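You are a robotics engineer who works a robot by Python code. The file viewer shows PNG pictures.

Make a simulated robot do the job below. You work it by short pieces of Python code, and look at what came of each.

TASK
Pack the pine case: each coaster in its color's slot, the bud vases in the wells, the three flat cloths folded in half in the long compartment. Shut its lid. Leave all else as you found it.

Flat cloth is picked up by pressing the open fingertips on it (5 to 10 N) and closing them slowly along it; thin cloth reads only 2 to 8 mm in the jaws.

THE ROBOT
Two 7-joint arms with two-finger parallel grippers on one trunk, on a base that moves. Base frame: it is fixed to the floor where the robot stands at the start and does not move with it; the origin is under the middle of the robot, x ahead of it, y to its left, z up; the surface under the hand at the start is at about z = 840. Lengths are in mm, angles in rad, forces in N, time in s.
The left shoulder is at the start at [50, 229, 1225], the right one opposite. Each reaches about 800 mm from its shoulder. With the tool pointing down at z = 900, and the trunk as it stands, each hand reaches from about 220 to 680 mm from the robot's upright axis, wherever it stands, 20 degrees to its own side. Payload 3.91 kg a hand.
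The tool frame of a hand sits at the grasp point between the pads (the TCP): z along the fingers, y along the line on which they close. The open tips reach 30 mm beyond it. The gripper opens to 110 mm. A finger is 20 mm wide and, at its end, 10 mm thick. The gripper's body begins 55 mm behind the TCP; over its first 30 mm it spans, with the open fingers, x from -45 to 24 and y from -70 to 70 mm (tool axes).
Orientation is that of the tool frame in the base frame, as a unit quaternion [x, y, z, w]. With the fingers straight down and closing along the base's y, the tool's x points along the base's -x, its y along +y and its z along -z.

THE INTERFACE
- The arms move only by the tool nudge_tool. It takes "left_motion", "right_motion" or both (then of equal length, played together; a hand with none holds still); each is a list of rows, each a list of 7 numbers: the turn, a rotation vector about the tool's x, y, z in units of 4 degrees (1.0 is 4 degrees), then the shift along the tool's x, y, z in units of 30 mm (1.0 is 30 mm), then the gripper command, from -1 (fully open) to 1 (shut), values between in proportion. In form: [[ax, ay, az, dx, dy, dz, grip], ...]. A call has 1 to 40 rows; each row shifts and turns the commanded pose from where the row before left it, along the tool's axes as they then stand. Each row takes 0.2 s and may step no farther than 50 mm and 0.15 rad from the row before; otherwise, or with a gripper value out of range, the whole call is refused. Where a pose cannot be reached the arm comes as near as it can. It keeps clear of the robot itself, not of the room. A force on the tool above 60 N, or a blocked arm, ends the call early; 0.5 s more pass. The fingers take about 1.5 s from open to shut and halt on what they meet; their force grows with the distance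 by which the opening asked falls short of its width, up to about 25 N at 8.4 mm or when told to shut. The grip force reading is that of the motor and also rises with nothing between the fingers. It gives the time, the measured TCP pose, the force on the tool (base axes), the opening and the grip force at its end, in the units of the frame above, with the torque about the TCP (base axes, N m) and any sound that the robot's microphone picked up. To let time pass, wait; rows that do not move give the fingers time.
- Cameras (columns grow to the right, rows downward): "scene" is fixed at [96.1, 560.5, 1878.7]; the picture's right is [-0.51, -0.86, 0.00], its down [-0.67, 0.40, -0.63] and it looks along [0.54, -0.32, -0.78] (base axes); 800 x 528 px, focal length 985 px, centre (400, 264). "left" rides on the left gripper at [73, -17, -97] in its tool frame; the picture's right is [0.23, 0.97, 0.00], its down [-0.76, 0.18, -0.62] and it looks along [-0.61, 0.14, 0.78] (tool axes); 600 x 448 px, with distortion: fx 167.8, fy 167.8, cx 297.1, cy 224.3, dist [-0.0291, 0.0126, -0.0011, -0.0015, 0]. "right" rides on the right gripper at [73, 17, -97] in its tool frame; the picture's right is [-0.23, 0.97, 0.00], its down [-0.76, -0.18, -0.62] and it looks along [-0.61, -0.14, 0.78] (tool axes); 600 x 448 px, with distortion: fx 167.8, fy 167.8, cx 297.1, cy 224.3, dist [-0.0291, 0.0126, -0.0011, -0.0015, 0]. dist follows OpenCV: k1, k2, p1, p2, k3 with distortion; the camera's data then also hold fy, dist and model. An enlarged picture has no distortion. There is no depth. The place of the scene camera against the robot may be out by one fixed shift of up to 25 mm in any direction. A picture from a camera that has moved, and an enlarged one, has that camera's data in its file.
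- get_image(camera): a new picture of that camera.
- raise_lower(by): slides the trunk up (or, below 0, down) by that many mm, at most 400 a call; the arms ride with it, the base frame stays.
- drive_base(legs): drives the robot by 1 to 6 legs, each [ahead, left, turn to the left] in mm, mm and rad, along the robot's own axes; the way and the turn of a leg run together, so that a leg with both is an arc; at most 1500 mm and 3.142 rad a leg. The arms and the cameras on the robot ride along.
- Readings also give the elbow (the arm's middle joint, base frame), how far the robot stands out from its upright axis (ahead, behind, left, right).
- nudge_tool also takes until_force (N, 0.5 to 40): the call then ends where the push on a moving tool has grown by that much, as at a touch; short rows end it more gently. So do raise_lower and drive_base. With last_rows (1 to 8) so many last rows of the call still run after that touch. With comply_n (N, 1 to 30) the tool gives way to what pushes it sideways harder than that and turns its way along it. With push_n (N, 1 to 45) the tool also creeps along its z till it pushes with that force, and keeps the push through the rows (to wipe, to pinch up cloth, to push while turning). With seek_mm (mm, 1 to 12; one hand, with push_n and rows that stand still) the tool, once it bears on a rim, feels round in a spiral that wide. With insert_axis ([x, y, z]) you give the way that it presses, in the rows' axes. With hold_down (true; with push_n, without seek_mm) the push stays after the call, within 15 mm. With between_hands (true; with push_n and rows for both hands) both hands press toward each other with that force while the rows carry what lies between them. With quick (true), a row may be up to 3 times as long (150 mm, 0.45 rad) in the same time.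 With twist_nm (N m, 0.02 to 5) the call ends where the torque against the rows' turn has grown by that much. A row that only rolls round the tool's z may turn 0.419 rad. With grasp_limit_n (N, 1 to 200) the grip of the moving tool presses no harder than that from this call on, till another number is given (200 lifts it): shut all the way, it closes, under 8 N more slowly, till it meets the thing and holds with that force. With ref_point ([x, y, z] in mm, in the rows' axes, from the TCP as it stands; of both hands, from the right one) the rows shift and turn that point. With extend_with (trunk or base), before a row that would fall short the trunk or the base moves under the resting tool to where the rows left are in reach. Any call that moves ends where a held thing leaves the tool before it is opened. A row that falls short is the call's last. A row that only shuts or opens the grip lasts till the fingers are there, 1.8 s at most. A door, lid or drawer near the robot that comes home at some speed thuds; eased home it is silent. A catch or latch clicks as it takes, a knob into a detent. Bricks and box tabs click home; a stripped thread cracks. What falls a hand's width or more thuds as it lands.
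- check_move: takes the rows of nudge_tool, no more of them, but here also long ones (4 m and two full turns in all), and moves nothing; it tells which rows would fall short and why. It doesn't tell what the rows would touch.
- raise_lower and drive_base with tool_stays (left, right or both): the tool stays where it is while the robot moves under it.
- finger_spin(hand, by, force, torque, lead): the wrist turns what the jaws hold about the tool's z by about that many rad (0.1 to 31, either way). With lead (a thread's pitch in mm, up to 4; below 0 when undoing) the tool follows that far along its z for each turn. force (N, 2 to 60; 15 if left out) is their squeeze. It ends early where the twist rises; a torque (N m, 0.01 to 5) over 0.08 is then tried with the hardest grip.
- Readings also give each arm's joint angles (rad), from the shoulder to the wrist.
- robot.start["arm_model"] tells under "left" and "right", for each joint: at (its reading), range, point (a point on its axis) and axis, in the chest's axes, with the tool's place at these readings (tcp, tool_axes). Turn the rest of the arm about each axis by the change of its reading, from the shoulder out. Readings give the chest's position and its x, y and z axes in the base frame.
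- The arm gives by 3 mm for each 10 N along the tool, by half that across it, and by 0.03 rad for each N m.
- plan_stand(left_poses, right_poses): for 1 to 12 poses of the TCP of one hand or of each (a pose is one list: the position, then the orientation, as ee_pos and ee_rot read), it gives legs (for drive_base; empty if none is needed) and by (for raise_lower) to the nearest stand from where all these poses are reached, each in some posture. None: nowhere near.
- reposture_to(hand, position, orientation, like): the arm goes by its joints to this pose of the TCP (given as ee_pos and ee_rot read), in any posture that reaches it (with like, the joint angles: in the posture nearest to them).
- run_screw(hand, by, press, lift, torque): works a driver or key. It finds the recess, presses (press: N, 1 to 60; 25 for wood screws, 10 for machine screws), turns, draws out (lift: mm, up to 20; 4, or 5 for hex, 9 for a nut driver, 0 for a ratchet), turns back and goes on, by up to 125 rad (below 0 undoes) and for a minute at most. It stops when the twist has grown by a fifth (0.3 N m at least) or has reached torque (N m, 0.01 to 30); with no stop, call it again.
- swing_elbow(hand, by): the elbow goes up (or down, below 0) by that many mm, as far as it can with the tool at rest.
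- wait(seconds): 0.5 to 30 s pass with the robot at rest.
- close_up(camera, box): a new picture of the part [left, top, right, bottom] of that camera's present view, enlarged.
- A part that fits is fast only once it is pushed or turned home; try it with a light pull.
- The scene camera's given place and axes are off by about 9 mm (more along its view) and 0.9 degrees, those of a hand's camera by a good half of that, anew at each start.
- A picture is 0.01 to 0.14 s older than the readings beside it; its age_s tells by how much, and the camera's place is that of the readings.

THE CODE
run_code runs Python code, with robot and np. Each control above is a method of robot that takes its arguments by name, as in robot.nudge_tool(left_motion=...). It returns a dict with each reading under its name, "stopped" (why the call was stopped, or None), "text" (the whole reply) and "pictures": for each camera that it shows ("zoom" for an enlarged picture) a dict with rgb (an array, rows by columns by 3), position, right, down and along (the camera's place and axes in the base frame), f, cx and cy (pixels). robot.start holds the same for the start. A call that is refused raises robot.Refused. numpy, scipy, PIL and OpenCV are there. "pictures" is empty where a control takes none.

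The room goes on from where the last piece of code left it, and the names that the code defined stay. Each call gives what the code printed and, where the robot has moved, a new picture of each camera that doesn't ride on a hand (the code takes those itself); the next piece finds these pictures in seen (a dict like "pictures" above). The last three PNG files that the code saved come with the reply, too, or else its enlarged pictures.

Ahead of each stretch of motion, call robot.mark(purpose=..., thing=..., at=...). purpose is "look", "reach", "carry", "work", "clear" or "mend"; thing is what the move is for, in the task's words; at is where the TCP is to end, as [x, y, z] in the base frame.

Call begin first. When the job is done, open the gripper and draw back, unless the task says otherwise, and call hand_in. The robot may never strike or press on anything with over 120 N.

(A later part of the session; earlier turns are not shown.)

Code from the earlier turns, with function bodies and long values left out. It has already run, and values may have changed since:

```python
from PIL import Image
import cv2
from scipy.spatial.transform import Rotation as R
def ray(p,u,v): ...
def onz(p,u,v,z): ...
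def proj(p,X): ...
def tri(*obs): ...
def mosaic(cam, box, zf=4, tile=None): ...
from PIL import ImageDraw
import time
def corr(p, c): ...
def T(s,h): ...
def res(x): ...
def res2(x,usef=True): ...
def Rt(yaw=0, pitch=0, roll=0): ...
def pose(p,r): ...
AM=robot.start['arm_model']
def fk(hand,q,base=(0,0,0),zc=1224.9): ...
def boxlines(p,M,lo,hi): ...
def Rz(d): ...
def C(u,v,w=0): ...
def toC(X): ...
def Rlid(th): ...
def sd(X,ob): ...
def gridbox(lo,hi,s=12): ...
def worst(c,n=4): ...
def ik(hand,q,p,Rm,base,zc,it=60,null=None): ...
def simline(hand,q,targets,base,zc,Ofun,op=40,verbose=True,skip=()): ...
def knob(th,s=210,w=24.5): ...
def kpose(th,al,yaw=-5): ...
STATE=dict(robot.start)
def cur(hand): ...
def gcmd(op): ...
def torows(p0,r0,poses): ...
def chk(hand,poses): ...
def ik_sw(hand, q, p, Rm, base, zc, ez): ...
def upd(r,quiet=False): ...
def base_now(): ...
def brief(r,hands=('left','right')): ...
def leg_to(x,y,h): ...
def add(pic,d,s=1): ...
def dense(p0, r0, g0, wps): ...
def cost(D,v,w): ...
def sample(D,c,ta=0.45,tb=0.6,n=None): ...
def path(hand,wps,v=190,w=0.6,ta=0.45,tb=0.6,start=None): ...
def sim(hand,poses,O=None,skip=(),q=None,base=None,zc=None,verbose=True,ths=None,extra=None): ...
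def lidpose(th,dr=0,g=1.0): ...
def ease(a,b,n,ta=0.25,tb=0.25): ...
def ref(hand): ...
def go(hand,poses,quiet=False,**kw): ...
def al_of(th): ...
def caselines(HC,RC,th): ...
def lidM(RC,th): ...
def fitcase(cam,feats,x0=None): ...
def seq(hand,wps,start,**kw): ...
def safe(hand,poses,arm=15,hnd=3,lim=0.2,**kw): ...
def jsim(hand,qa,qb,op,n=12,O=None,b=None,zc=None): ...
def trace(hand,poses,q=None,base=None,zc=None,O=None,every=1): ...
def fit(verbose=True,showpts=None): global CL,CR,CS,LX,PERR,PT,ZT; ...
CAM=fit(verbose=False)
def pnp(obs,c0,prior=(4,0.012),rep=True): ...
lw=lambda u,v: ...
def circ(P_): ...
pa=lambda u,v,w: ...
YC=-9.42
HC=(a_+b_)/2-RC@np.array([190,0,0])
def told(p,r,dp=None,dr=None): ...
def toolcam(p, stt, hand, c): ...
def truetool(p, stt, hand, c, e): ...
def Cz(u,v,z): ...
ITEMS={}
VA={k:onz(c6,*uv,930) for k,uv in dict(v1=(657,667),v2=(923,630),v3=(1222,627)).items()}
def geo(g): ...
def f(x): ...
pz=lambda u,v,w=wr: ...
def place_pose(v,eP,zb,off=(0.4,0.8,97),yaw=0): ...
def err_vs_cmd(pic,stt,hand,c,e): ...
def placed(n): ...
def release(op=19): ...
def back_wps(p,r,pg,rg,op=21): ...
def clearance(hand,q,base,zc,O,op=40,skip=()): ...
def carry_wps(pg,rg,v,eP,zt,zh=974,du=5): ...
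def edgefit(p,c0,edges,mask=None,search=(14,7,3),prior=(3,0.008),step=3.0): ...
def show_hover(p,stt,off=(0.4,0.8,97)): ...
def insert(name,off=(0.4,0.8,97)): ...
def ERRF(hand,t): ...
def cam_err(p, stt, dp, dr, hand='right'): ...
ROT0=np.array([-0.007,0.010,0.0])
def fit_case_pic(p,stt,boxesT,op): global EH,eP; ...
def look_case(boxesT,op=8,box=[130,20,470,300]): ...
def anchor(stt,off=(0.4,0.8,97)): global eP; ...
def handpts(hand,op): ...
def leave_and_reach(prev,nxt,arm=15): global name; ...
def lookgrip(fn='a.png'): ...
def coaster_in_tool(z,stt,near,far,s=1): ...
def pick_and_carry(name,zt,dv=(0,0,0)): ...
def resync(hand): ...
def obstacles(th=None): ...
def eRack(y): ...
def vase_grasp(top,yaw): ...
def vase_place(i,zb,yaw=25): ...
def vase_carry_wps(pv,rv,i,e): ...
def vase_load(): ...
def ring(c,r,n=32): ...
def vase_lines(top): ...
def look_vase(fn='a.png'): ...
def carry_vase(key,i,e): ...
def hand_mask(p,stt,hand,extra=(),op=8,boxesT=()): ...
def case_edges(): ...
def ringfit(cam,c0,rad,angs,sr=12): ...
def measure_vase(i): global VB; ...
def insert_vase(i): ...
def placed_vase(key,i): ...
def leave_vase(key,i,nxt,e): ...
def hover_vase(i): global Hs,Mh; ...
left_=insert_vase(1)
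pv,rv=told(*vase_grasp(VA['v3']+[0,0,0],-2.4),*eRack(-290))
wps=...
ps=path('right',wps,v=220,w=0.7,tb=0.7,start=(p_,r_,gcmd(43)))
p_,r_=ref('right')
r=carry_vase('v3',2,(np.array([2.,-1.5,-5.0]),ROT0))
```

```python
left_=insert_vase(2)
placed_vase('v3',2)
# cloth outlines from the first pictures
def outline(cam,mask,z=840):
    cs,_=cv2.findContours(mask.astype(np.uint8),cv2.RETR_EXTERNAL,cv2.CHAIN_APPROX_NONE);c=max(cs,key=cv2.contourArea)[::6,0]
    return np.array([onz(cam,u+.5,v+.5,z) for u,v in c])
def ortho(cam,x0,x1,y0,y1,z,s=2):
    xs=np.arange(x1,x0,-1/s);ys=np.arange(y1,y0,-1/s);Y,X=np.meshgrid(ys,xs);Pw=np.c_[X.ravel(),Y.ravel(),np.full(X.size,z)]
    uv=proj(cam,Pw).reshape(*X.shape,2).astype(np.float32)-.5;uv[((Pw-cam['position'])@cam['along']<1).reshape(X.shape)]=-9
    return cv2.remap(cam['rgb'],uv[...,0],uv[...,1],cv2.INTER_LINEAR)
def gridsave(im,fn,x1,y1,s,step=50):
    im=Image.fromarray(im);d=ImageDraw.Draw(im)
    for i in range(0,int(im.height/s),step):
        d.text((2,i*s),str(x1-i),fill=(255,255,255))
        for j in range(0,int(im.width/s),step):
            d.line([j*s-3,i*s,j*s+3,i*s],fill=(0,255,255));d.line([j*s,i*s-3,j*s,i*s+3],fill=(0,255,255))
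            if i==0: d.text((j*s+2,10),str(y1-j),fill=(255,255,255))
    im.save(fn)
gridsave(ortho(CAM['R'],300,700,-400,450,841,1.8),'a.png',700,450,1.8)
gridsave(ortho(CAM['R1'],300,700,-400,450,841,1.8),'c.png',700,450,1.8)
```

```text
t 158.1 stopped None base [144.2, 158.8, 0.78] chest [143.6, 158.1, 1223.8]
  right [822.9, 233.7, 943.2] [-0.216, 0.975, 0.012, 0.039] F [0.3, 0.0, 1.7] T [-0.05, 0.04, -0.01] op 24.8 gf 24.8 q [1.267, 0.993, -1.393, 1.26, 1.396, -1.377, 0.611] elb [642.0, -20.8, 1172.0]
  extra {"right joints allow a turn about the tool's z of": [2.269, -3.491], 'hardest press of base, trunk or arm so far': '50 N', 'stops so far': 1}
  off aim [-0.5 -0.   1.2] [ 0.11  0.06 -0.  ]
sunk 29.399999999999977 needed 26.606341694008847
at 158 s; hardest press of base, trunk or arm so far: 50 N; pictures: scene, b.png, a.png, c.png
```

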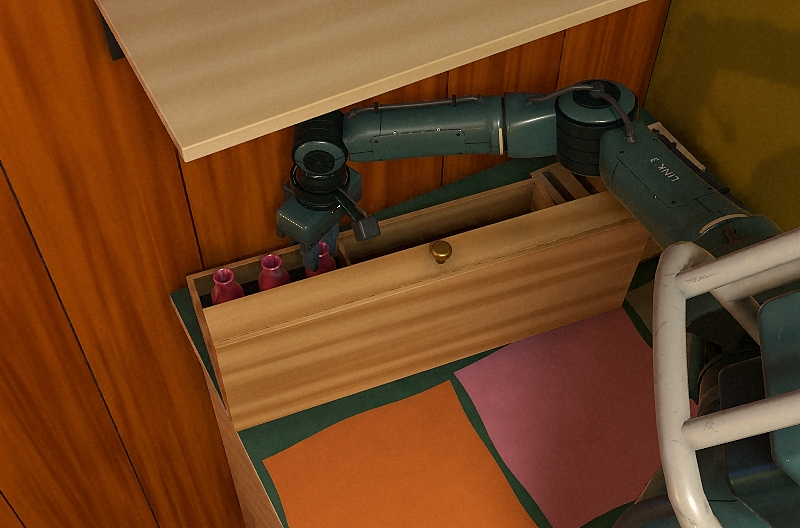

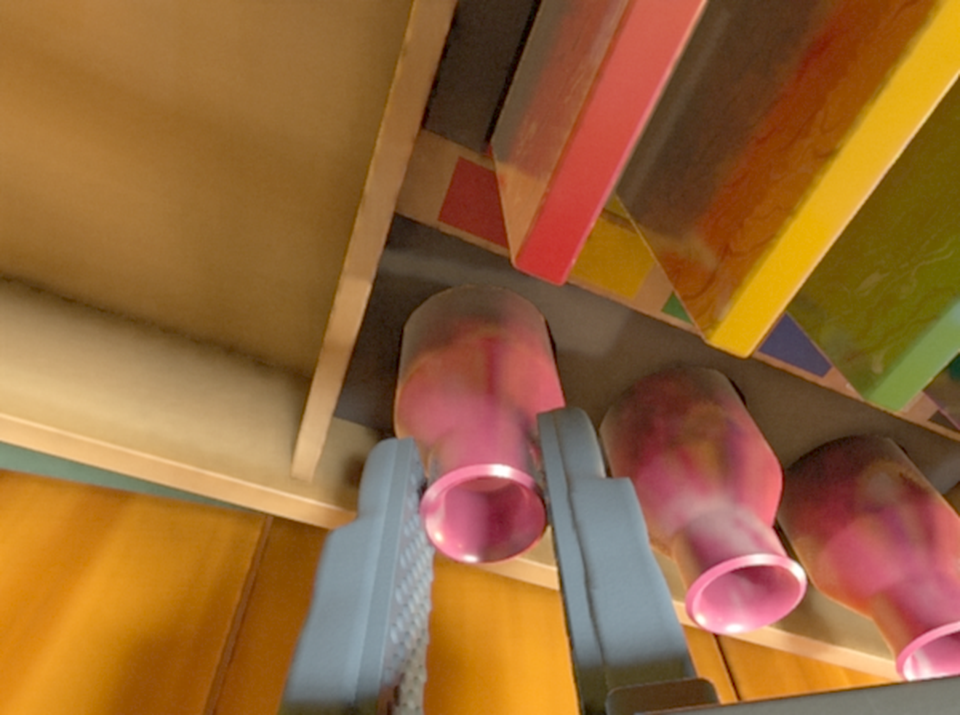

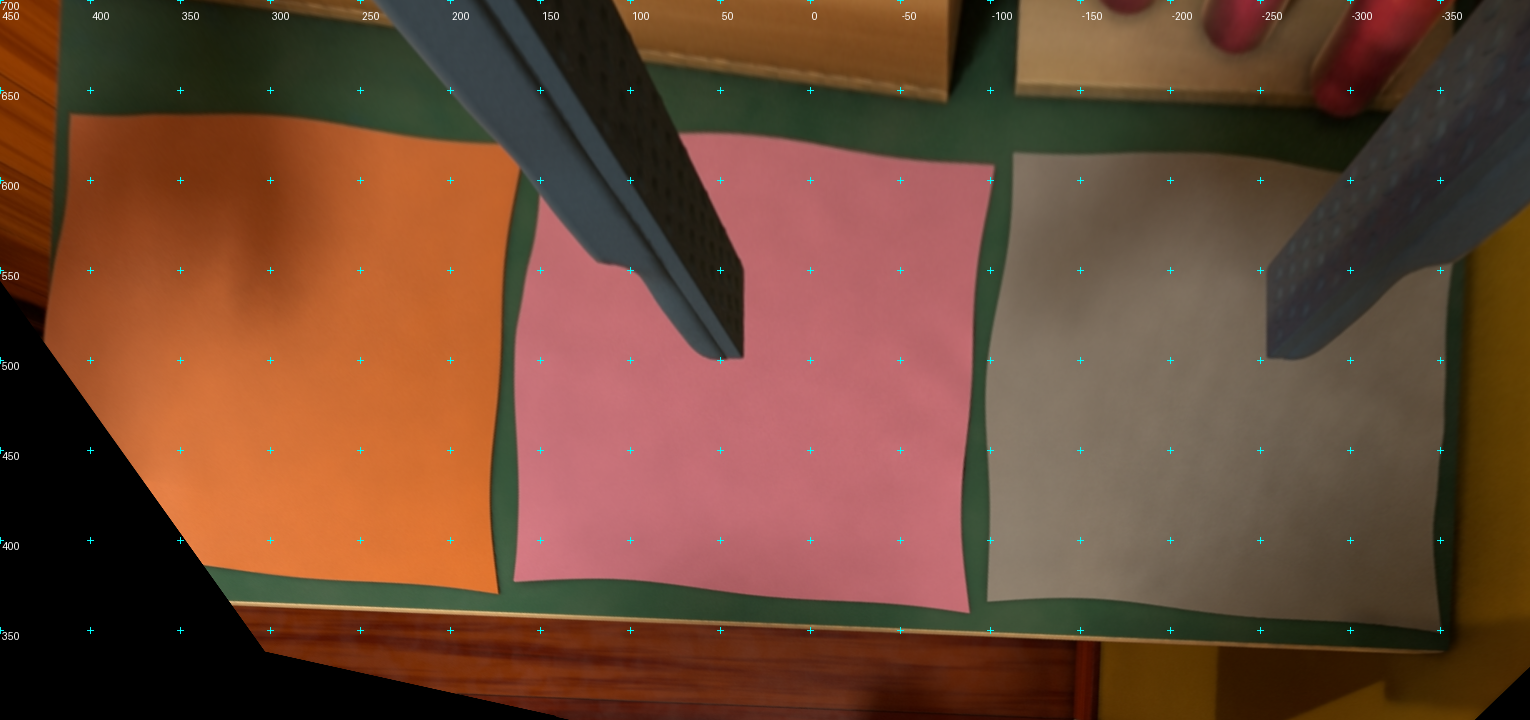

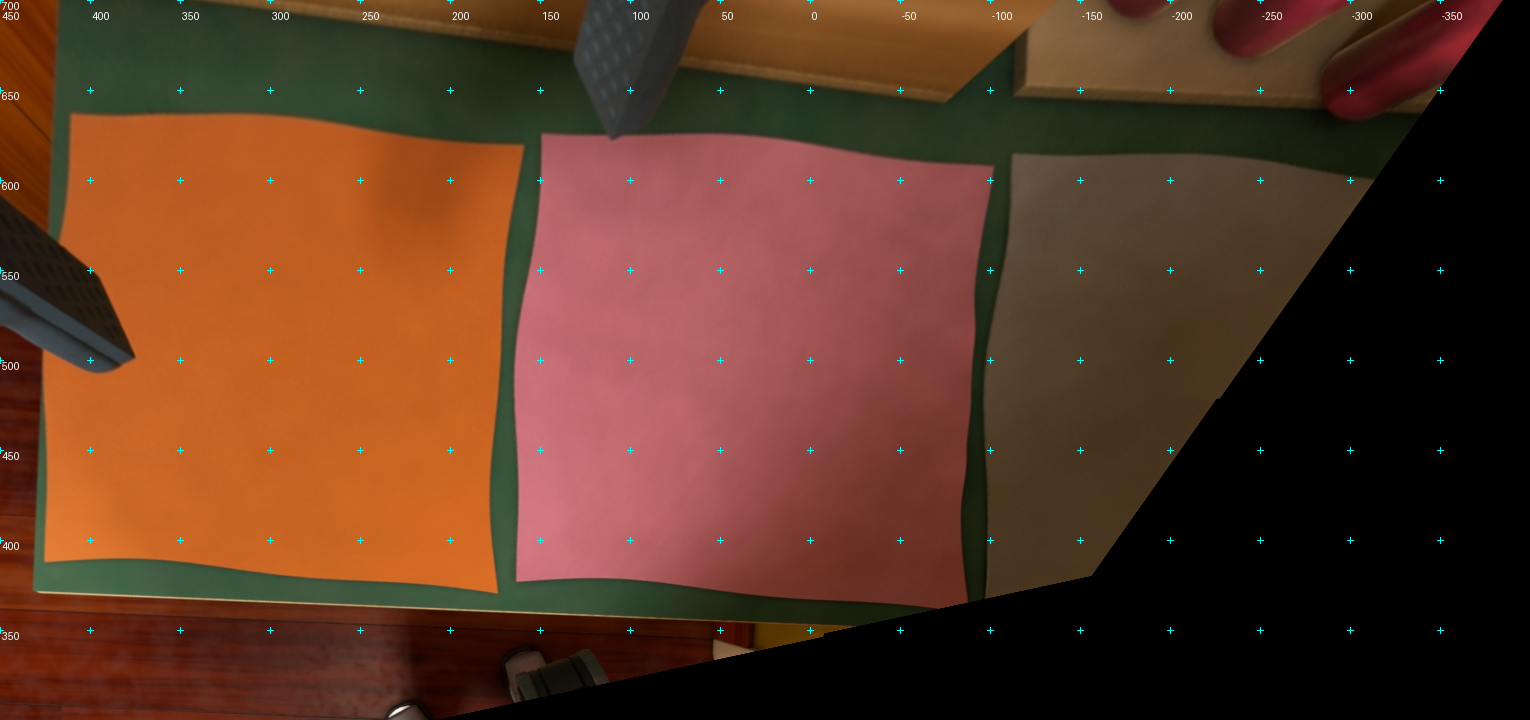

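```python
ITEMS.pop('ribs',None)
def ERRF(hand,t): return np.array([0,0,-3.])
SP=78
def pairpose(hand,Tp,psi,tau,s=None,lean=0):
    s=SP if s is None else s;sg=1 if hand=='left' else -1
    r=R.from_euler('z',psi,degrees=True)*R.from_euler('y',-tau,degrees=True)*R.from_euler('x',-lean,degrees=True)*Rt(-90*sg)
    return np.array(Tp,float)+Rz(psi)[:,1]*sg*s-r.apply([0,0,30]),r
CL_={'pink':(np.array([493,30.5,840.]),-3.6),'orange':(np.array([504,292.5,840.]),-3.6),'grey':(np.array([482,-232,840.]),-3.6)}
VC=-98.5
def cloth_wps(c0,psi0):
    return [(c0+[0,0,105],psi0,0,30),(np.r_[(c0[:2]+Cz(-120,-143,0)[:2])/2,1090],(psi0+YC)/2,18,60),(Cz(-100,-143,1192),YC,33,30),(Cz(-15,-143,1203),YC,46,30),(Cz(55,-132,1145),YC,42,40),(Cz(125,VC,1035),YC,24,40),(Cz(165,VC,945),YC,18,10),(Cz(125,VC,895),YC,8,20),(Cz(70,VC,868),YC,0,0)]
def pairpath(start,wps,v=170,w=0.6,ta=0.5,tb=0.6,g=1.0,hands=('left','right')):
    Ds=[]
    for h in hands:
        p0,r0=pairpose(h,*start);Ds.append(dense(p0,r0,g,[(*pairpose(h,a,b,c),None,bl) for a,b,c,bl in wps]))
    c=np.max([cost(D,v,w) for D in Ds],0)
    return {h:sample(D,c,ta,tb) for h,D in zip(hands,Ds)}
def armrun(hand,q,poses,base,zc,O,op=8):
    rg=np.array(AM[hand]['range']);W={};lim=9;E=0;Q=[];li=0
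    for p,r,g in poses:
        q,ep,er=ik(hand,q,p,r.as_matrix(),base,zc);E=max(E,ep,200*er);m=np.minimum(q-rg[:,0],rg[:,1]-q);m[3]=min(q[3]-0.2,rg[3,1]-q[3]);Q.append(q)
        if m.min()<lim: lim=m.min();li=(int(m.argmin())+1,len(Q))
        for k,v in clearance(hand,q,base,zc,O,op,{('finger','table')}).items(): W[k]=min(W.get(k,1e9),v)
    return np.array(Q),W,E,lim,li
Ofast={k:v for k,v in obstacles().items() if k not in('lidN','bracketL','bracketR','caseL','lidL')}
ITEMS_ALL=dict(ITEMS);ITEMS={k:v for k,v in ITEMS.items() if k in('c_red','v3','v3n')}
t0=time.time()
c0,psi0=CL_['pink'];PP=pairpath((c0,psi0,0),cloth_wps(c0,psi0),v=260,w=1.0);print(len(PP['left']))
for base,zc in(([150,100,np.radians(-5)],1280),([150,100,np.radians(-5)],1225),([175,100,np.radians(-5)],1280)):
    print(base,zc)
    for h in('left','right'):
        for dz in(-60,0,50):
            p,r=pairpose(h,c0,psi0,0);qs=[1.8,0.5,-1.8,1.8,1.8,-1,(1 if h=='left' else -1)*0.8]
            q,ep,er=ik_sw(h,qs,p,r.as_matrix(),base,zc,zc+dz)
            Q,W,E,lim,li=armrun(h,q,PP[h],base,zc,Ofast)
            print(' ',h,dz,'q0',q.round(2),'elb end',fk(h,Q[-1],base,zc)[2][3].round(),'err',round(max(E,ep),1),'lim',round(lim,2),li,worst(W,4))
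print(time.time()-t0)
```

```text
20
[150, 100, np.float64(-0.08726646259971647)] 1280
  left -60 q0 [ 1.41  0.26 -2.13  1.78  1.25 -1.03  0.11] elb end [ 522.  325. 1209.] err 0.0 lim 0.25 (4, 8) [('fore-knob', -10), ('fore-lidF', -5), ('wrist-shelf', 13), ('fore-lid', 15)]
  left 0 q0 [ 1.62  0.09 -2.4   1.78  1.42 -0.76  0.19] elb end [ 527.  312. 1233.] err 0.0 lim 0.18 (3, 1) [('fore-knob', -8), ('fore-lidF', 2), ('fore-shelf', 3), ('wrist-shelf', 13)]
  left 50 q0 [ 1.71 -0.03 -2.53  1.78  1.52 -0.61  0.22] elb end [ 528.  304. 1243.] err 0.9 lim 0.05 (3, 1) [('fore-knob', -6), ('fore-shelf', -2), ('fore-lidF', 5), ('wrist-shelf', 13)]
  right -60 q0 [ 1.39  0.53 -2.12  1.9   1.17 -1.03 -0.07] elb end [ 478. -173. 1202.] err 0.0 lim 0.16 (4, 7) [('elbow-rightwall', -16), ('upper-rightwall', -6), ('fore-rightwall', -6), ('fore-lidF', -1)]
  right 0 q0 [ 1.62  0.35 -2.43  1.9   1.29 -0.77  0.05] elb end [ 485. -160. 1230.] err 0.0 lim 0.14 (3, 1) [('fore-lidF', 6), ('fore-lidR', 7), ('fore-shelf', 16), ('body-lid', 18)]
  right 50 q0 [ 1.69  0.27 -2.53  1.9   1.33 -0.66  0.09] elb end [ 487. -155. 1238.] err 1.1 lim 0.05 (3, 1) [('fore-lidF', 8), ('fore-lidR', 10), ('fore-shelf', 12), ('body-lid', 18)]
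[150, 100, np.float64(-0.08726646259971647)] 1225
  left -60 q0 [ 1.39  0.36 -1.93  1.9   1.26 -1.23  0.07] elb end [ 524.  348. 1168.] err 0.1 lim 0.31 (4, 7) [('fore-lidF', -16), ('fore-knob', -6), ('fore-lid', -2), ('wrist-shelf', 13)]
  left 0 q0 [ 1.61  0.25 -2.17  1.9   1.4  -1.    0.14] elb end [ 529.  339. 1197.] err 0.0 lim 0.31 (4, 7) [('fore-lidF', -8), ('fore-knob', -6), ('fore-lid', 11), ('wrist-shelf', 13)]
  left 50 q0 [ 1.78  0.11 -2.37  1.9   1.54 -0.77  0.17] elb end [ 530.  328. 1218.] err 0.0 lim 0.21 (3, 1) [('fore-knob', -7), ('fore-lidF', -1), ('wrist-shelf', 13), ('fore-shelf', 13)]
  right -60 q0 [ 1.37  0.63 -1.91  2.01  1.2  -1.24 -0.12] elb end [ 478. -194. 1163.] err 0.0 lim 0.21 (4, 6) [('elbow-rightwall', -29), ('upper-rightwall', -19), ('fore-rightwall', -19), ('fore-lidF', -13)]
  right 0 q0 [ 1.61  0.52 -2.21  2.01  1.32 -1.01 -0.03] elb end [ 484. -186. 1195.] err 0.1 lim 0.21 (4, 6) [('elbow-rightwall', -12), ('fore-lidF', -2), ('fore-lidR', -2), ('upper-rightwall', -2)]
  right 50 q0 [ 1.79  0.36 -2.43  2.01  1.42 -0.78  0.03] elb end [ 488. -174. 1219.] err 0.1 lim 0.14 (3, 1) [('fore-lidF', 4), ('fore-lidR', 5), ('elbow-rightwall', 17), ('body-lid', 18)]
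[175, 100, np.float64(-0.08726646259971647)] 1280
  left -60 q0 [ 1.41  0.25 -2.16  1.85  1.2  -1.03  0.21] elb end [ 549.  345. 1220.] err 0.0 lim 0.18 (4, 8) [('fore-lidF', 0), ('fore-knob', 1), ('fore-shelf', 9), ('wrist-shelf', 13)]
  left 0 q0 [ 1.62  0.07 -2.41  1.85  1.34 -0.76  0.31] elb end [ 554.  328. 1249.] err 0.0 lim 0.17 (3, 1) [('fore-shelf', -8), ('fore-knob', 4), ('fore-lidF', 9), ('wrist-shelf', 13)]
  left 50 q0 [ 1.72 -0.05 -2.53  1.85  1.42 -0.61  0.36] elb end [ 555.  318. 1260.] err 1.0 lim 0.05 (3, 1) [('fore-shelf', -13), ('fore-knob', 5), ('fore-lidF', 12), ('wrist-shelf', 13)]
  right -60 q0 [ 1.39  0.54 -2.15  1.98  1.11 -1.04  0.02] elb end [ 501. -195. 1211.] err 0.1 lim 0.08 (4, 7) [('elbow-rightwall', -16), ('upper-rightwall', -6), ('fore-rightwall', -6), ('fore-lidF', 6)]
  right 0 q0 [ 1.62  0.35 -2.45  1.98  1.2  -0.77  0.17] elb end [ 510. -179. 1245.] err 0.1 lim 0.08 (4, 7) [('fore-shelf', 6), ('fore-lidF', 15), ('fore-lidR', 15), ('body-lid', 18)]
  right 50 q0 [ 1.68  0.28 -2.53  1.98  1.22 -0.69  0.21] elb end [ 512. -173. 1253.] err 1.3 lim 0.04 (3, 1) [('fore-shelf', 2), ('fore-lidF', 17), ('fore-lidR', 18), ('body-lid', 18)]
1.580765962600708
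at 158 s; hardest press of base, trunk or arm so far: 50 N; pictures: none, as the robot has not moved
```

```python
def best_sw(h,p,r,base,zc,O,ezs):
    out=[]
    for ez in ezs:
        q,ep,er=ik_sw(h,[1.7,0.3,-2.0,1.0,1.6,-1,(1 if h=='left' else -1)*0.5],p,r.as_matrix(),base,zc,ez)
        c=clearance(h,q,base,zc,O,8,{('finger','table')});c={k:v for k,v in c.items() if k[0]!='finger'};rg=np.array(AM[h]['range'])
        out.append((int(fk(h,q,base,zc)[2][3][2]),round(ep,1),round(float(np.minimum(q-rg[:,0],rg[:,1]-q).min()),2),worst(c,1)[0]))
    return out
for base in([180,100,np.radians(-5)],[210,100,np.radians(-4)],[210,130,np.radians(-4)],[210,70,np.radians(-4)]):
  for (u,tau) in((135,8),(75,-3)):
    print(base,u,tau)
    for h in('left','right'):
        p,r=pairpose(h,Cz(u,VC,868),YC,tau);print('  ',h,best_sw(h,p,r,base,1280,Ofast,(1200,1230,1260,1290)))
```

```text
[180, 100, np.float64(-0.08726646259971647)] 135 8
   left [(1200, np.float64(0.0), 0.52, ('fore-knob', 3)), (1229, np.float64(0.0), 0.37, ('fore-knob', 8)), (1254, np.float64(0.3), 0.04, ('fore-knob', 12)), (1256, np.float64(1.8), 0.04, ('fore-knob', 13))]
   right [(1200, np.float64(0.0), 0.51, ('fore-lidF', 12)), (1229, np.float64(0.0), 0.4, ('fore-lidF', 24)), (1259, np.float64(0.1), 0.04, ('fore-lidF', 32)), (1261, np.float64(1.5), 0.04, ('fore-lidF', 33))]
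[180, 100, np.float64(-0.08726646259971647)] 75 -3
   left [(1200, np.float64(0.0), 0.6, ('fore-lidF', 0)), (1229, np.float64(0.0), 0.47, ('fore-knob', 7)), (1259, np.float64(0.0), 0.17, ('fore-knob', 11)), (1272, np.float64(0.8), 0.04, ('fore-knob', 13))]
   right [(1200, np.float64(0.0), 0.57, ('fore-lidF', 8)), (1229, np.float64(0.0), 0.48, ('fore-lidF', 18)), (1259, np.float64(0.0), 0.2, ('fore-lidF', 27)), (1275, np.float64(0.7), 0.04, ('fore-lidF', 30))]
[210, 100, np.float64(-0.06981317007977318)] 135 8
   left [(1200, np.float64(0.0), 0.59, ('fore-lidF', 7)), (1229, np.float64(0.0), 0.48, ('fore-lidF', 20)), (1259, np.float64(0.0), 0.2, ('fore-knob', 27)), (1275, np.float64(0.7), 0.04, ('elbow-shelf', 22))]
   right [(1200, np.float64(0.0), 0.64, ('fore-lidF', 25)), (1230, np.float64(0.0), 0.51, ('fore-lidF', 34)), (1259, np.float64(0.0), 0.27, ('elbow-shelf', 41)), (1284, np.float64(0.2), 0.04, ('elbow-shelf', 21))]
[210, 100, np.float64(-0.06981317007977318)] 75 -3
   left [(1200, np.float64(0.0), 0.65, ('fore-lidF', 3)), (1229, np.float64(0.0), 0.53, ('fore-lidF', 14)), (1259, np.float64(0.0), 0.29, ('fore-knob', 22)), (1287, np.float64(0.1), 0.04, ('elbow-shelf', 12))]
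   right [(1200, np.float64(0.0), 0.68, ('fore-lidF', 18)), (1230, np.float64(0.0), 0.54, ('fore-lidF', 27)), (1259, np.float64(0.0), 0.33, ('fore-lidF', 35)), (1289, np.float64(0.0), 0.08, ('elbow-shelf', 17))]
[210, 130, np.float64(-0.06981317007977318)] 135 8
   left [(1200, np.float64(0.0), 0.49, ('fore-lidF', 7)), (1229, np.float64(0.0), 0.43, ('fore-lidF', 20)), (1259, np.float64(0.0), 0.11, ('fore-knob', 25)), (1266, np.float64(1.2), 0.04, ('fore-knob', 26))]
   right [(1200, np.float64(0.0), 0.71, ('fore-lidF', 22)), (1230, np.float64(0.0), 0.53, ('fore-lidF', 32)), (1259, np.float64(0.0), 0.29, ('fore-lidF', 41)), (1287, np.float64(0.1), 0.04, ('elbow-shelf', 20))]
[210, 130, np.float64(-0.06981317007977318)] 75 -3
   left [(1200, np.float64(0.0), 0.55, ('fore-lidF', 3)), (1229, np.float64(0.0), 0.5, ('fore-lidF', 14)), (1259, np.float64(0.0), 0.24, ('fore-knob', 21)), (1280, np.float64(0.4), 0.04, ('elbow-shelf', 19))]
   right [(1200, np.float64(0.0), 0.76, ('fore-lidF', 15)), (1230, np.float64(0.0), 0.56, ('fore-lidF', 24)), (1259, np.float64(0.0), 0.34, ('fore-lidF', 33)), (1289, np.float64(0.0), 0.1, ('elbow-shelf', 20))]
[210, 70, np.float64(-0.06981317007977318)] 135 8
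   left [(1200, np.float64(0.0), 0.68, ('fore-lidF', 6)), (1229, np.float64(0.0), 0.51, ('fore-lidF', 20)), (1259, np.float64(0.0), 0.25, ('fore-knob', 27)), (1281, np.float64(0.4), 0.04, ('elbow-shelf', 16))]
   right [(1200, np.float64(0.0), 0.56, ('fore-lidF', 27)), (1229, np.float64(0.0), 0.49, ('fore-lidF', 35)), (1259, np.float64(0.0), 0.23, ('elbow-shelf', 40)), (1279, np.float64(0.5), 0.04, ('elbow-shelf', 24))]
[210, 70, np.float64(-0.06981317007977318)] 75 -3
   left [(1200, np.float64(0.0), 0.73, ('fore-lidF', 2)), (1230, np.float64(0.0), 0.55, ('fore-lidF', 14)), (1259, np.float64(0.0), 0.32, ('fore-knob', 21)), (1289, np.float64(0.0), 0.06, ('elbow-shelf', 9))]
   right [(1200, np.float64(0.0), 0.6, ('fore-lidF', 20)), (1230, np.float64(0.0), 0.53, ('fore-lidF', 29)), (1259, np.float64(0.0), 0.3, ('fore-lidF', 36)), (1289, np.float64(0.0), 0.05, ('elbow-shelf', 16))]
at 158 s; hardest press of base, trunk or arm so far: 50 N; pictures: none, as the robot has not moved
```

```python
def shifted(state,d): return (state[0]+np.r_[d,0],state[1],state[2])
def chain(c0,psi0,SB,SF,pr_,fast=True):
    v,w=(300,1.1) if fast else (170,0.6)
    d=np.array(SF[:2])-SB[:2];vx=-140
    top=(Cz(pr_['u3'],vx,pr_['z3']),YC,pr_['t3'])
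    w1=[(c0+[0,0,105],psi0,0,30),(np.r_[(c0[:2]+Cz(-125,vx,0)[:2])/2,1090],(psi0+YC)/2,pr_['t2'],60),(*top,0)]
    s2=shifted(top,d)
    w2=[(Cz(pr_['u4'],vx+5,pr_['z4']),YC,pr_['t4'],30),(Cz(pr_['u5'],-115,pr_['z5']),YC,pr_['t5'],40),(Cz(75,VC,1010),YC,0,30),(Cz(35,VC,950),YC,-14,8),(Cz(95,VC,895),YC,0,25),(Cz(140,VC,866),YC,10,0)]
    back=(Cz(pr_['u7'],VC-15,1135),YC,pr_['t7'])
    w3=[(Cz(150,VC,900),YC,12,15),(Cz(125,VC,1030),YC,24,40),(Cz(60,VC-10,1120),YC,38,30),(*back,0)]
    s4=shifted(back,-d)
    return [(SB,pairpath((c0,psi0,0),w1,v,w)),(SF,pairpath(s2,w2,v,w)),(SF,pairpath(w2[-1][:3],w3,v,w))],s4
PR=dict(u3=-100,z3=1200,t3=36,t2=16,u4=45,z4=1165,t4=42,u5=100,z5=1075,t5=24,u7=-5,t7=42)
def evalchain(c0,psi0,SB,SF,pr_,dz,zc=1280,verbose=True):
    segs,s4=chain(c0,psi0,SB,SF,pr_);out={}
    for h in('left','right'):
        p,r=pairpose(h,c0,psi0,0);q,ep,er=ik_sw(h,[1.6,0.3,-2.1,1.8,1.4,-1,0.1],p,r.as_matrix(),SB,zc,zc+dz[h]);out[h]=q
        if verbose: print(h,'q0',q.round(2),fk(h,q,SB,zc)[2][3].round())
        for base,PP in segs:
            Q,W,E,lim,li=armrun(h,q,PP[h],base,zc,Ofast);q=Q[-1]
            if verbose: print('   ',q.round(2),'elb',fk(h,q,base,zc)[2][3].round(),'err',round(E,1),'lim',round(lim,2),li,worst(W,3))
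    return out
hd=np.radians(-4)
for SB in([125,105,hd],[95,105,hd]):
    print(SB);evalchain(*CL_['pink'],SB,[215,105,hd],PR,dict(left=-35,right=-25))
```

```text
[125, 105, np.float64(-0.06981317007977318)]
left q0 [ 1.5   0.17 -2.23  1.68  1.4  -0.92  0.03] [ 499.  345. 1245.]
    [ 2.29  0.48 -1.9   2.2   1.45 -1.23  0.08] elb [ 417.  440. 1462.] err 0.0 lim 0.31 (4, 9) [('body-lid', 32), ('body-lidF', 32), ('wrist-lid', 45)]
    [ 1.47  0.13 -2.15  1.01  1.67 -0.89 -0.73] elb [ 589.  331. 1237.] err 0.1 lim 0.33 (4, 1) [('fore-shelf', -23), ('elbow-shelf', -7), ('wrist-shelf', -1)]
    [ 2.26  0.41 -2.14  2.32  1.09 -1.13  0.39] elb [ 520.  420. 1457.] err 0.1 lim 0.19 (4, 9) [('fore-shelf', -15), ('elbow-shelf', -6), ('upper-shelf', 3)]
right q0 [ 1.53  0.46 -2.28  1.83  1.3  -0.88 -0.09] [ 434. -270. 1255.]
    [ 2.34  0.54 -1.93  2.29  1.48 -1.33  0.24] elb [ 351. -285. 1466.] err 0.0 lim 0.22 (4, 7) [('elbow-rightwall', 3), ('upper-rightwall', 13), ('fore-rightwall', 13)]
    [ 1.5   0.18 -2.18  1.13  1.61 -0.89 -0.46] elb [ 552. -188. 1247.] err 0.0 lim 0.23 (4, 1) [('fore-shelf', -11), ('elbow-shelf', 12), ('wrist-shelf', 12)]
    [ 2.29  0.36 -2.14  2.35  1.17 -1.24  0.57] elb [ 471. -238. 1467.] err 0.0 lim 0.16 (4, 9) [('fore-shelf', -4), ('elbow-shelf', 5), ('upper-shelf', 15)]
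[95, 105, np.float64(-0.06981317007977318)]
left q0 [ 1.5   0.16 -2.22  1.57  1.48 -0.91 -0.1 ] [ 469.  344. 1245.]
    [ 2.28  0.47 -1.95  2.11  1.45 -1.19  0.  ] elb [ 390.  439. 1459.] err 0.0 lim 0.36 (3, 1) [('body-lid', 32), ('body-lidF', 32), ('wrist-lid', 45)]
    [ 1.47  0.12 -2.17  1.01  1.68 -0.88 -0.73] elb [ 589.  330. 1239.] err 0.0 lim 0.4 (3, 11) [('fore-shelf', -24), ('elbow-shelf', -8), ('wrist-shelf', -3)]
    [ 2.28  0.39 -2.16  2.32  1.09 -1.11  0.4 ] elb [ 517.  417. 1462.] err 0.0 lim 0.19 (4, 9) [('fore-shelf', -16), ('elbow-shelf', -7), ('upper-shelf', 2)]
right q0 [ 1.53  0.43 -2.27  1.72  1.39 -0.88 -0.21] [ 408. -262. 1255.]
    [ 2.32  0.53 -1.97  2.19  1.46 -1.29  0.16] elb [ 327. -281. 1463.] err 0.0 lim 0.31 (3, 1) [('elbow-rightwall', 8), ('upper-rightwall', 18), ('fore-rightwall', 18)]
    [ 1.51  0.18 -2.2   1.13  1.62 -0.88 -0.46] elb [ 552. -187. 1248.] err 0.0 lim 0.31 (4, 2) [('fore-shelf', -11), ('wrist-shelf', 5), ('body-shelf', 5)]
    [ 2.31  0.35 -2.15  2.35  1.17 -1.22  0.57] elb [ 469. -235. 1471.] err 0.0 lim 0.16 (4, 9) [('fore-shelf', -5), ('elbow-shelf', 5), ('upper-shelf', 15)]
at 158 s; hardest press of base, trunk or arm so far: 50 N; pictures: none, as the robot has not moved
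```

```python
import inspect, time
print(AM['left']['range'],AM['right']['range'])
print({k:(np.round(v,2).tolist() if not isinstance(v,(str,type(None),dict)) else v) for k,v in STATE.items() if k not in('text','pictures')})
p=robot.get_image(camera='scene')['pictures']['scene']
from PIL import Image
Image.fromarray(p['rgb']).resize((1600,1056),Image.LANCZOS).save('s.png')
```

```text
[[-1.15192, 2.96706], [-0.40143, 2.56563], [-2.56563, 2.56563], [0.03491, 2.51327], [-2.86234, 2.86234], [-2.00713, 2.00713], [-3.00197, 3.00197]] [[-1.15192, 2.96706], [-0.40143, 2.56563], [-2.56563, 2.56563], [0.03491, 2.51327], [-2.86234, 2.86234], [-2.00713, 2.00713], [-3.00197, 3.00197]]
{'stopped': None, 'time_s': 158.1, 'left_ee_pos': [168.1, 745.2, 1023.6], 'left_ee_rot': [-0.38, 0.92, 0.0, -0.0], 'left_wrist_force': [0.2, 0.1, -0.2], 'left_torque': [0.0, 0.04, 0.01], 'left_opening': 110.2, 'left_grasp_force': 0.0, 'left_joint angles': [0.88, 1.19, -0.74, 1.77, 1.36, -1.79, 0.46], 'left_elbow': [-102.9, 633.2, 1153.9], 'right_ee_pos': [822.9, 233.7, 943.2], 'right_ee_rot': [-0.22, 0.98, 0.01, 0.04], 'right_wrist_force': [0.3, 0.0, 1.7], 'right_torque': [-0.05, 0.04, -0.01], 'right_opening': 24.8, 'right_grasp_force': 24.8, 'right_joint angles': [1.27, 0.99, -1.39, 1.26, 1.4, -1.38, 0.61], 'right_elbow': [642.0, -20.8, 1172.0], 'trunk travel left (down, up)': [-444.0, 59.0], 'robot x, y, heading': [144.2, 158.8, 0.78], 'stands out': [580.0, 300.0, 580.0, 540.0], 'chest position': [143.6, 158.1, 1223.8], 'chest axes': [[0.71, 0.7, 0.0], [-0.7, 0.71, -0.0], [-0.0, 0.0, 1.0]], 'arm_model': {'left': {'at': [0.91246, 1.1973, -0.78522, 1.77081, 1.3734, -1.77605, 0.46356], 'range': [[-1.15192, 2.96706], [-0.40143, 2.56563], [-2.56563, 2.56563], [0.03491, 2.51327], [-2.86234, 2.86234], [-2.00713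, 2.00713], [-3.00197, 3.00197]], 'point': [[50.0, 164.6, 0.0], [50.0, 229.0, 0.0], [76.8, 315.6, -20.8], [158.5, 512.5, -66.1], [252.2, 487.7, -50.8], [431.1, 398.4, -10.4], [430.9, 398.8, -65.4]], 'axis': [[0.0, -1.0, 0.0], [0.6118, 0.0, 0.791], [-0.2886, -0.9311, 0.2232], [0.0884, -0.258, -0.9621], [-0.877, 0.4377, -0.198], [-0.4457, -0.8952, -0.0047], [0.0032, -0.0068, 1.0]], 'slides': [False, False, False, False, False, False, False], 'tcp': [430.5, 399.7, -200.4], 'tool_axes': [[-1.0, -0.0017, 0.0031], [-0.0017, 1.0, 0.0068], [-0.0032, 0.0068, -1.0]]}, 'right': {'at': [2.38395, 0.23387, -2.43456, 1.91742, 2.30994, -0.89535, 1.03952], 'range': [[-1.15192, 2.96706], [-0.40143, 2.56563], [-2.56563, 2.56563], [0.03491, 2.51327], [-2.86234, 2.86234], [-2.00713, 2.00713], [-3.00197, 3.00197]], 'point': [[50.0, -164.6, 0.0], [50.0, -229.0, 0.0], [112.2, -250.5, 65.7], [270.3, -288.2, 210.8], [324.8, -223.6, 161.0], [404.3, -86.3, 32.7], [404.2, -86.6, -22.3]], 'axis': [[0.0, -1.0, 0.0], [0.7265, 0.0, -0.6872], [0.6685, -0.2317, 0.7067], [-0.3509, 0.7396, 0.5744], [0.3896, 0.6731, -0.6286], [0.8657, -0.5006, 0.0005], [-0.0017, -0.004, -1.0]], 'slides': [False, False, False, False, False, False, False], 'tcp': [403.9, -87.1, -157.3], 'tool_axes': [[-1.0, -0.007, 0.0018], [-0.007, 1.0, -0.004], [-0.0017, -0.004, -1.0]]}}, "right joints allow a turn about the tool's z of": [2.27, -3.49], 'left_mean force': [0.13, -0.01, 0.07], 'right_mean force': [-0.34, 0.22, 0.43], 'stopped in row 8 (right hand)': "the force on the tool changed by as much as was asked; the commanded pose now lies on the row's line, as far along as the tool got", 'the right forearm leant on something, up to 53 N': '', 'hardest press of base, trunk or arm so far': '50 N', 'stops so far': 1, 'stopped in row 4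 (right hand)': 'the arm was blocked (forearm on something outside); the commanded pose is now the measured one', 'stopped in row 6 (right hand)': "the force on the tool changed by as much as was asked; the commanded pose now lies on the row's line, as far along as the tool got"}
at 158 s; hardest press of base, trunk or arm so far: 50 N; pictures: s.png
```

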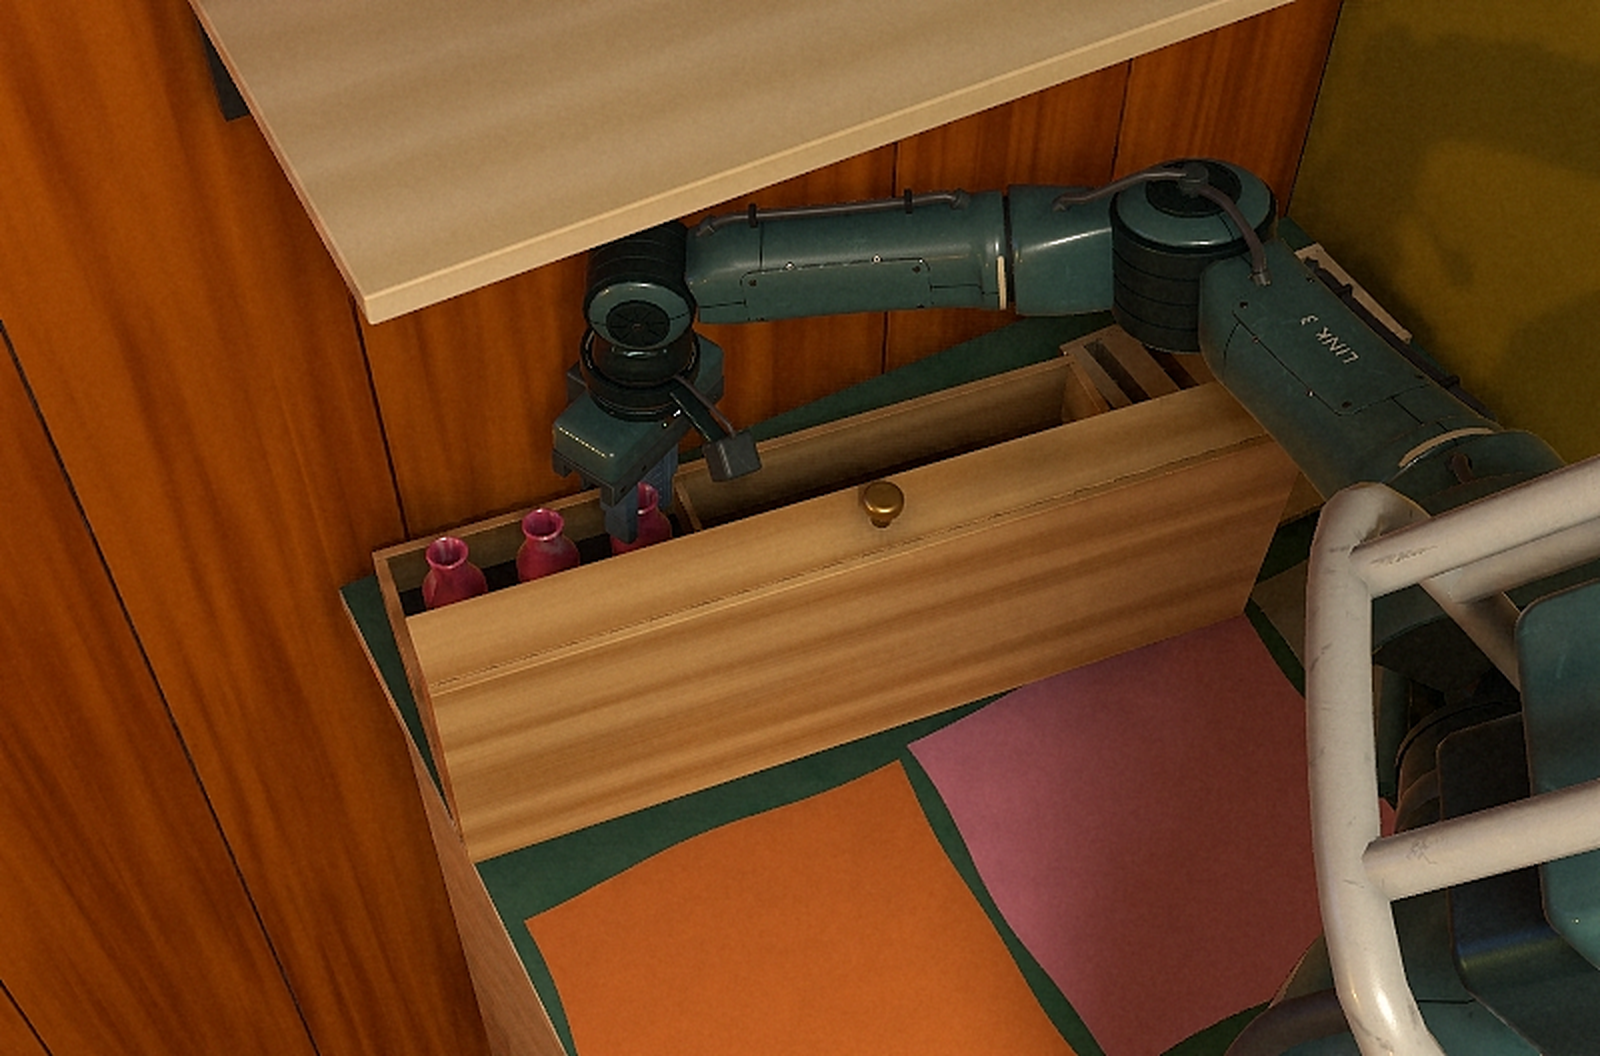

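```python
def rodb(a,th):
    K=np.array([[0,-a[2],a[1]],[a[2],0,-a[0]],[-a[1],a[0],0]])
    return np.eye(3)+np.sin(th)[:,None,None]*K+(1-np.cos(th))[:,None,None]*(K@K)
AMn={h:dict(p=np.array(AM[h]['point']),a=np.array(AM[h]['axis'])/np.linalg.norm(AM[h]['axis'],axis=1)[:,None],at=np.array(AM[h]['at']),tcp=np.array(AM[h]['tcp']),T=R.from_matrix(np.array(AM[h]['tool_axes']).T).as_matrix(),rg=np.array(AM[h]['range'])) for h in('left','right')}
def fkb(h,q,B):
    # B: (N,4) x,y,heading,zc
    m=AMn[h];N=len(q);Rm=rodb([0,0,1],B[:,2]);t=B[:,[0,1,3]].copy();P=np.empty((N,7,3));A=np.empty((N,7,3))
    for i in range(7):
        P[:,i]=Rm@m['p'][i]+t;A[:,i]=Rm@m['a'][i]
        Rm=Rm@rodb(m['a'][i],q[:,i]-m['at'][i]);t=P[:,i]-Rm@m['p'][i]
    return Rm@m['tcp']+t,Rm@m['T'],P,A
def errb(t,Ro,p,Rm):
    E=Rm@Ro.transpose(0,2,1);return np.c_[(p-t)/300,R.from_matrix(E).as_rotvec()]
def ikb(h,q,p,Rm,B,it=3,ez=None):
    rg=AMn[h]['rg']
    for i in range(it):
        t,Ro,P,A=fkb(h,q,B);e=errb(t,Ro,p,Rm)
        J=np.concatenate([np.cross(A,t[:,None]-P)/300,A],2).transpose(0,2,1)
        if ez is not None:
            Je=np.cross(A,P[:,3:4]-P)[:,:,2]/300;Je[:,3:]=0
            J=np.concatenate([J,0.3*Je[:,None]],1);e=np.c_[e,0.3*(ez-P[:,3,2])/300]
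        dq=(J.transpose(0,2,1)@np.linalg.solve(J@J.transpose(0,2,1)+1e-3*np.eye(J.shape[1]),e[:,:,None]))[:,:,0]
        dq*=np.minimum(1,0.35/np.maximum(np.abs(dq).max(1),1e-9))[:,None]
        q=q+dq;q[:,3]=np.clip(q[:,3],0.1,2.8)
    t,Ro,P,A=fkb(h,q,B)
    return q,t,Ro,P,np.linalg.norm(errb(t,Ro,p,Rm),axis=1)*300
def edges(lo,hi,n=3):
    g=np.stack(np.meshgrid(*[np.linspace(a,b,n) for a,b in zip(lo,hi)],indexing='ij'),-1).reshape(-1,3)
    k=((g==np.array(lo))|(g==np.array(hi))).sum(1)>=2;return g[k]
def hpb(h,op=8):
    s=1 if h=='right' else -1;w=op/2
    return np.vstack([edges([-10,-w-10.5,4],[10,w+10.5,30],2),edges([-11,-w-16,-55],[11,w+16,4],3),edges([-24,-55,-112],[24,55,-55],5),edges([-45,-28,-112],[-24,28,-65],2),edges([-28,-28,-160],[28,28,-112],3),edges([64,s*19-16,-124],[97,s*19+16,-86],2)])
HPB={h:hpb(h) for h in('left','right')}
OB=dict(Ofast);OB['items']=(HC,Rz(YC),[0,50,-62],[190,251,36])
sL=np.linspace(0,1,9)[None,:,None]
def armpts(P):
    X=np.concatenate([P[:,1:2]+(P[:,3:4]-P[:,1:2])*sL[:,3:8],P[:,3:4],P[:,3:4]+(P[:,5:6]-P[:,3:4])*np.linspace(0,1,12)[None,1:-1,None],P[:,5:6]],1)
    return X,np.r_[[48]*5,58,np.linspace(48,36,12)[1:-1],44]
def pposeb(h,T,psi,tau,lean,yaw,s=None):
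    s=SP if s is None else s;sg=1 if h=='left' else -1
    r=R.from_euler('ZYX',np.c_[psi,-tau,-sg*lean],degrees=True)*Rt(yaw);M=r.as_matrix()
    a=np.radians(psi);return T+np.c_[-np.sin(a),np.cos(a),0*a]*sg*s-30*M[:,:,2],M
def Czb(u,v,z): return np.c_[HC[0]+u*np.cos(np.radians(YC))-v*np.sin(np.radians(YC)),HC[1]+u*np.sin(np.radians(YC))+v*np.cos(np.radians(YC)),z]
q=np.array([STATE['right_joint angles']]);b,z=base_now();print(fkb('right',q,np.array([[*b,z]]))[0],fk('right',q[0],b,z)[0])
m=AMn['left'];print('upper',np.linalg.norm(m['p'][3]-m['p'][1]),'fore',np.linalg.norm(m['p'][5]-m['p'][3]),'hand',np.linalg.norm(m['tcp']-m['p'][5]))
print(Rt(-90).apply([1,0,0]),Rt(90).apply([1,0,0]), pposeb('left',np.zeros((1,3)),np.zeros(1),np.array([20.]),np.array([10.]),-90)[1][0].round(2))
import os;print(os.cpu_count())
print(CL_)
```

```text
[[822.881 232.825 942.299]] [822.881 232.825 942.299]
upper 310.66655758224124 fore 300.7192378282441 hand 190.00539466025697
[-0.  1.  0.] [-0. -1.  0.] [[ 0.06  0.94  0.34]
 [ 0.98  0.   -0.17]
 [-0.16  0.34 -0.93]]
2
{'pink': (array([493. ,  30.5, 840. ]), -3.6), 'orange': (array([504. , 292.5, 840. ]), -3.6), 'grey': (array([ 482., -232.,  840.]), -3.6)}
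at 158 s; hardest press of base, trunk or arm so far: 50 N; pictures: none, as the robot has not moved
```

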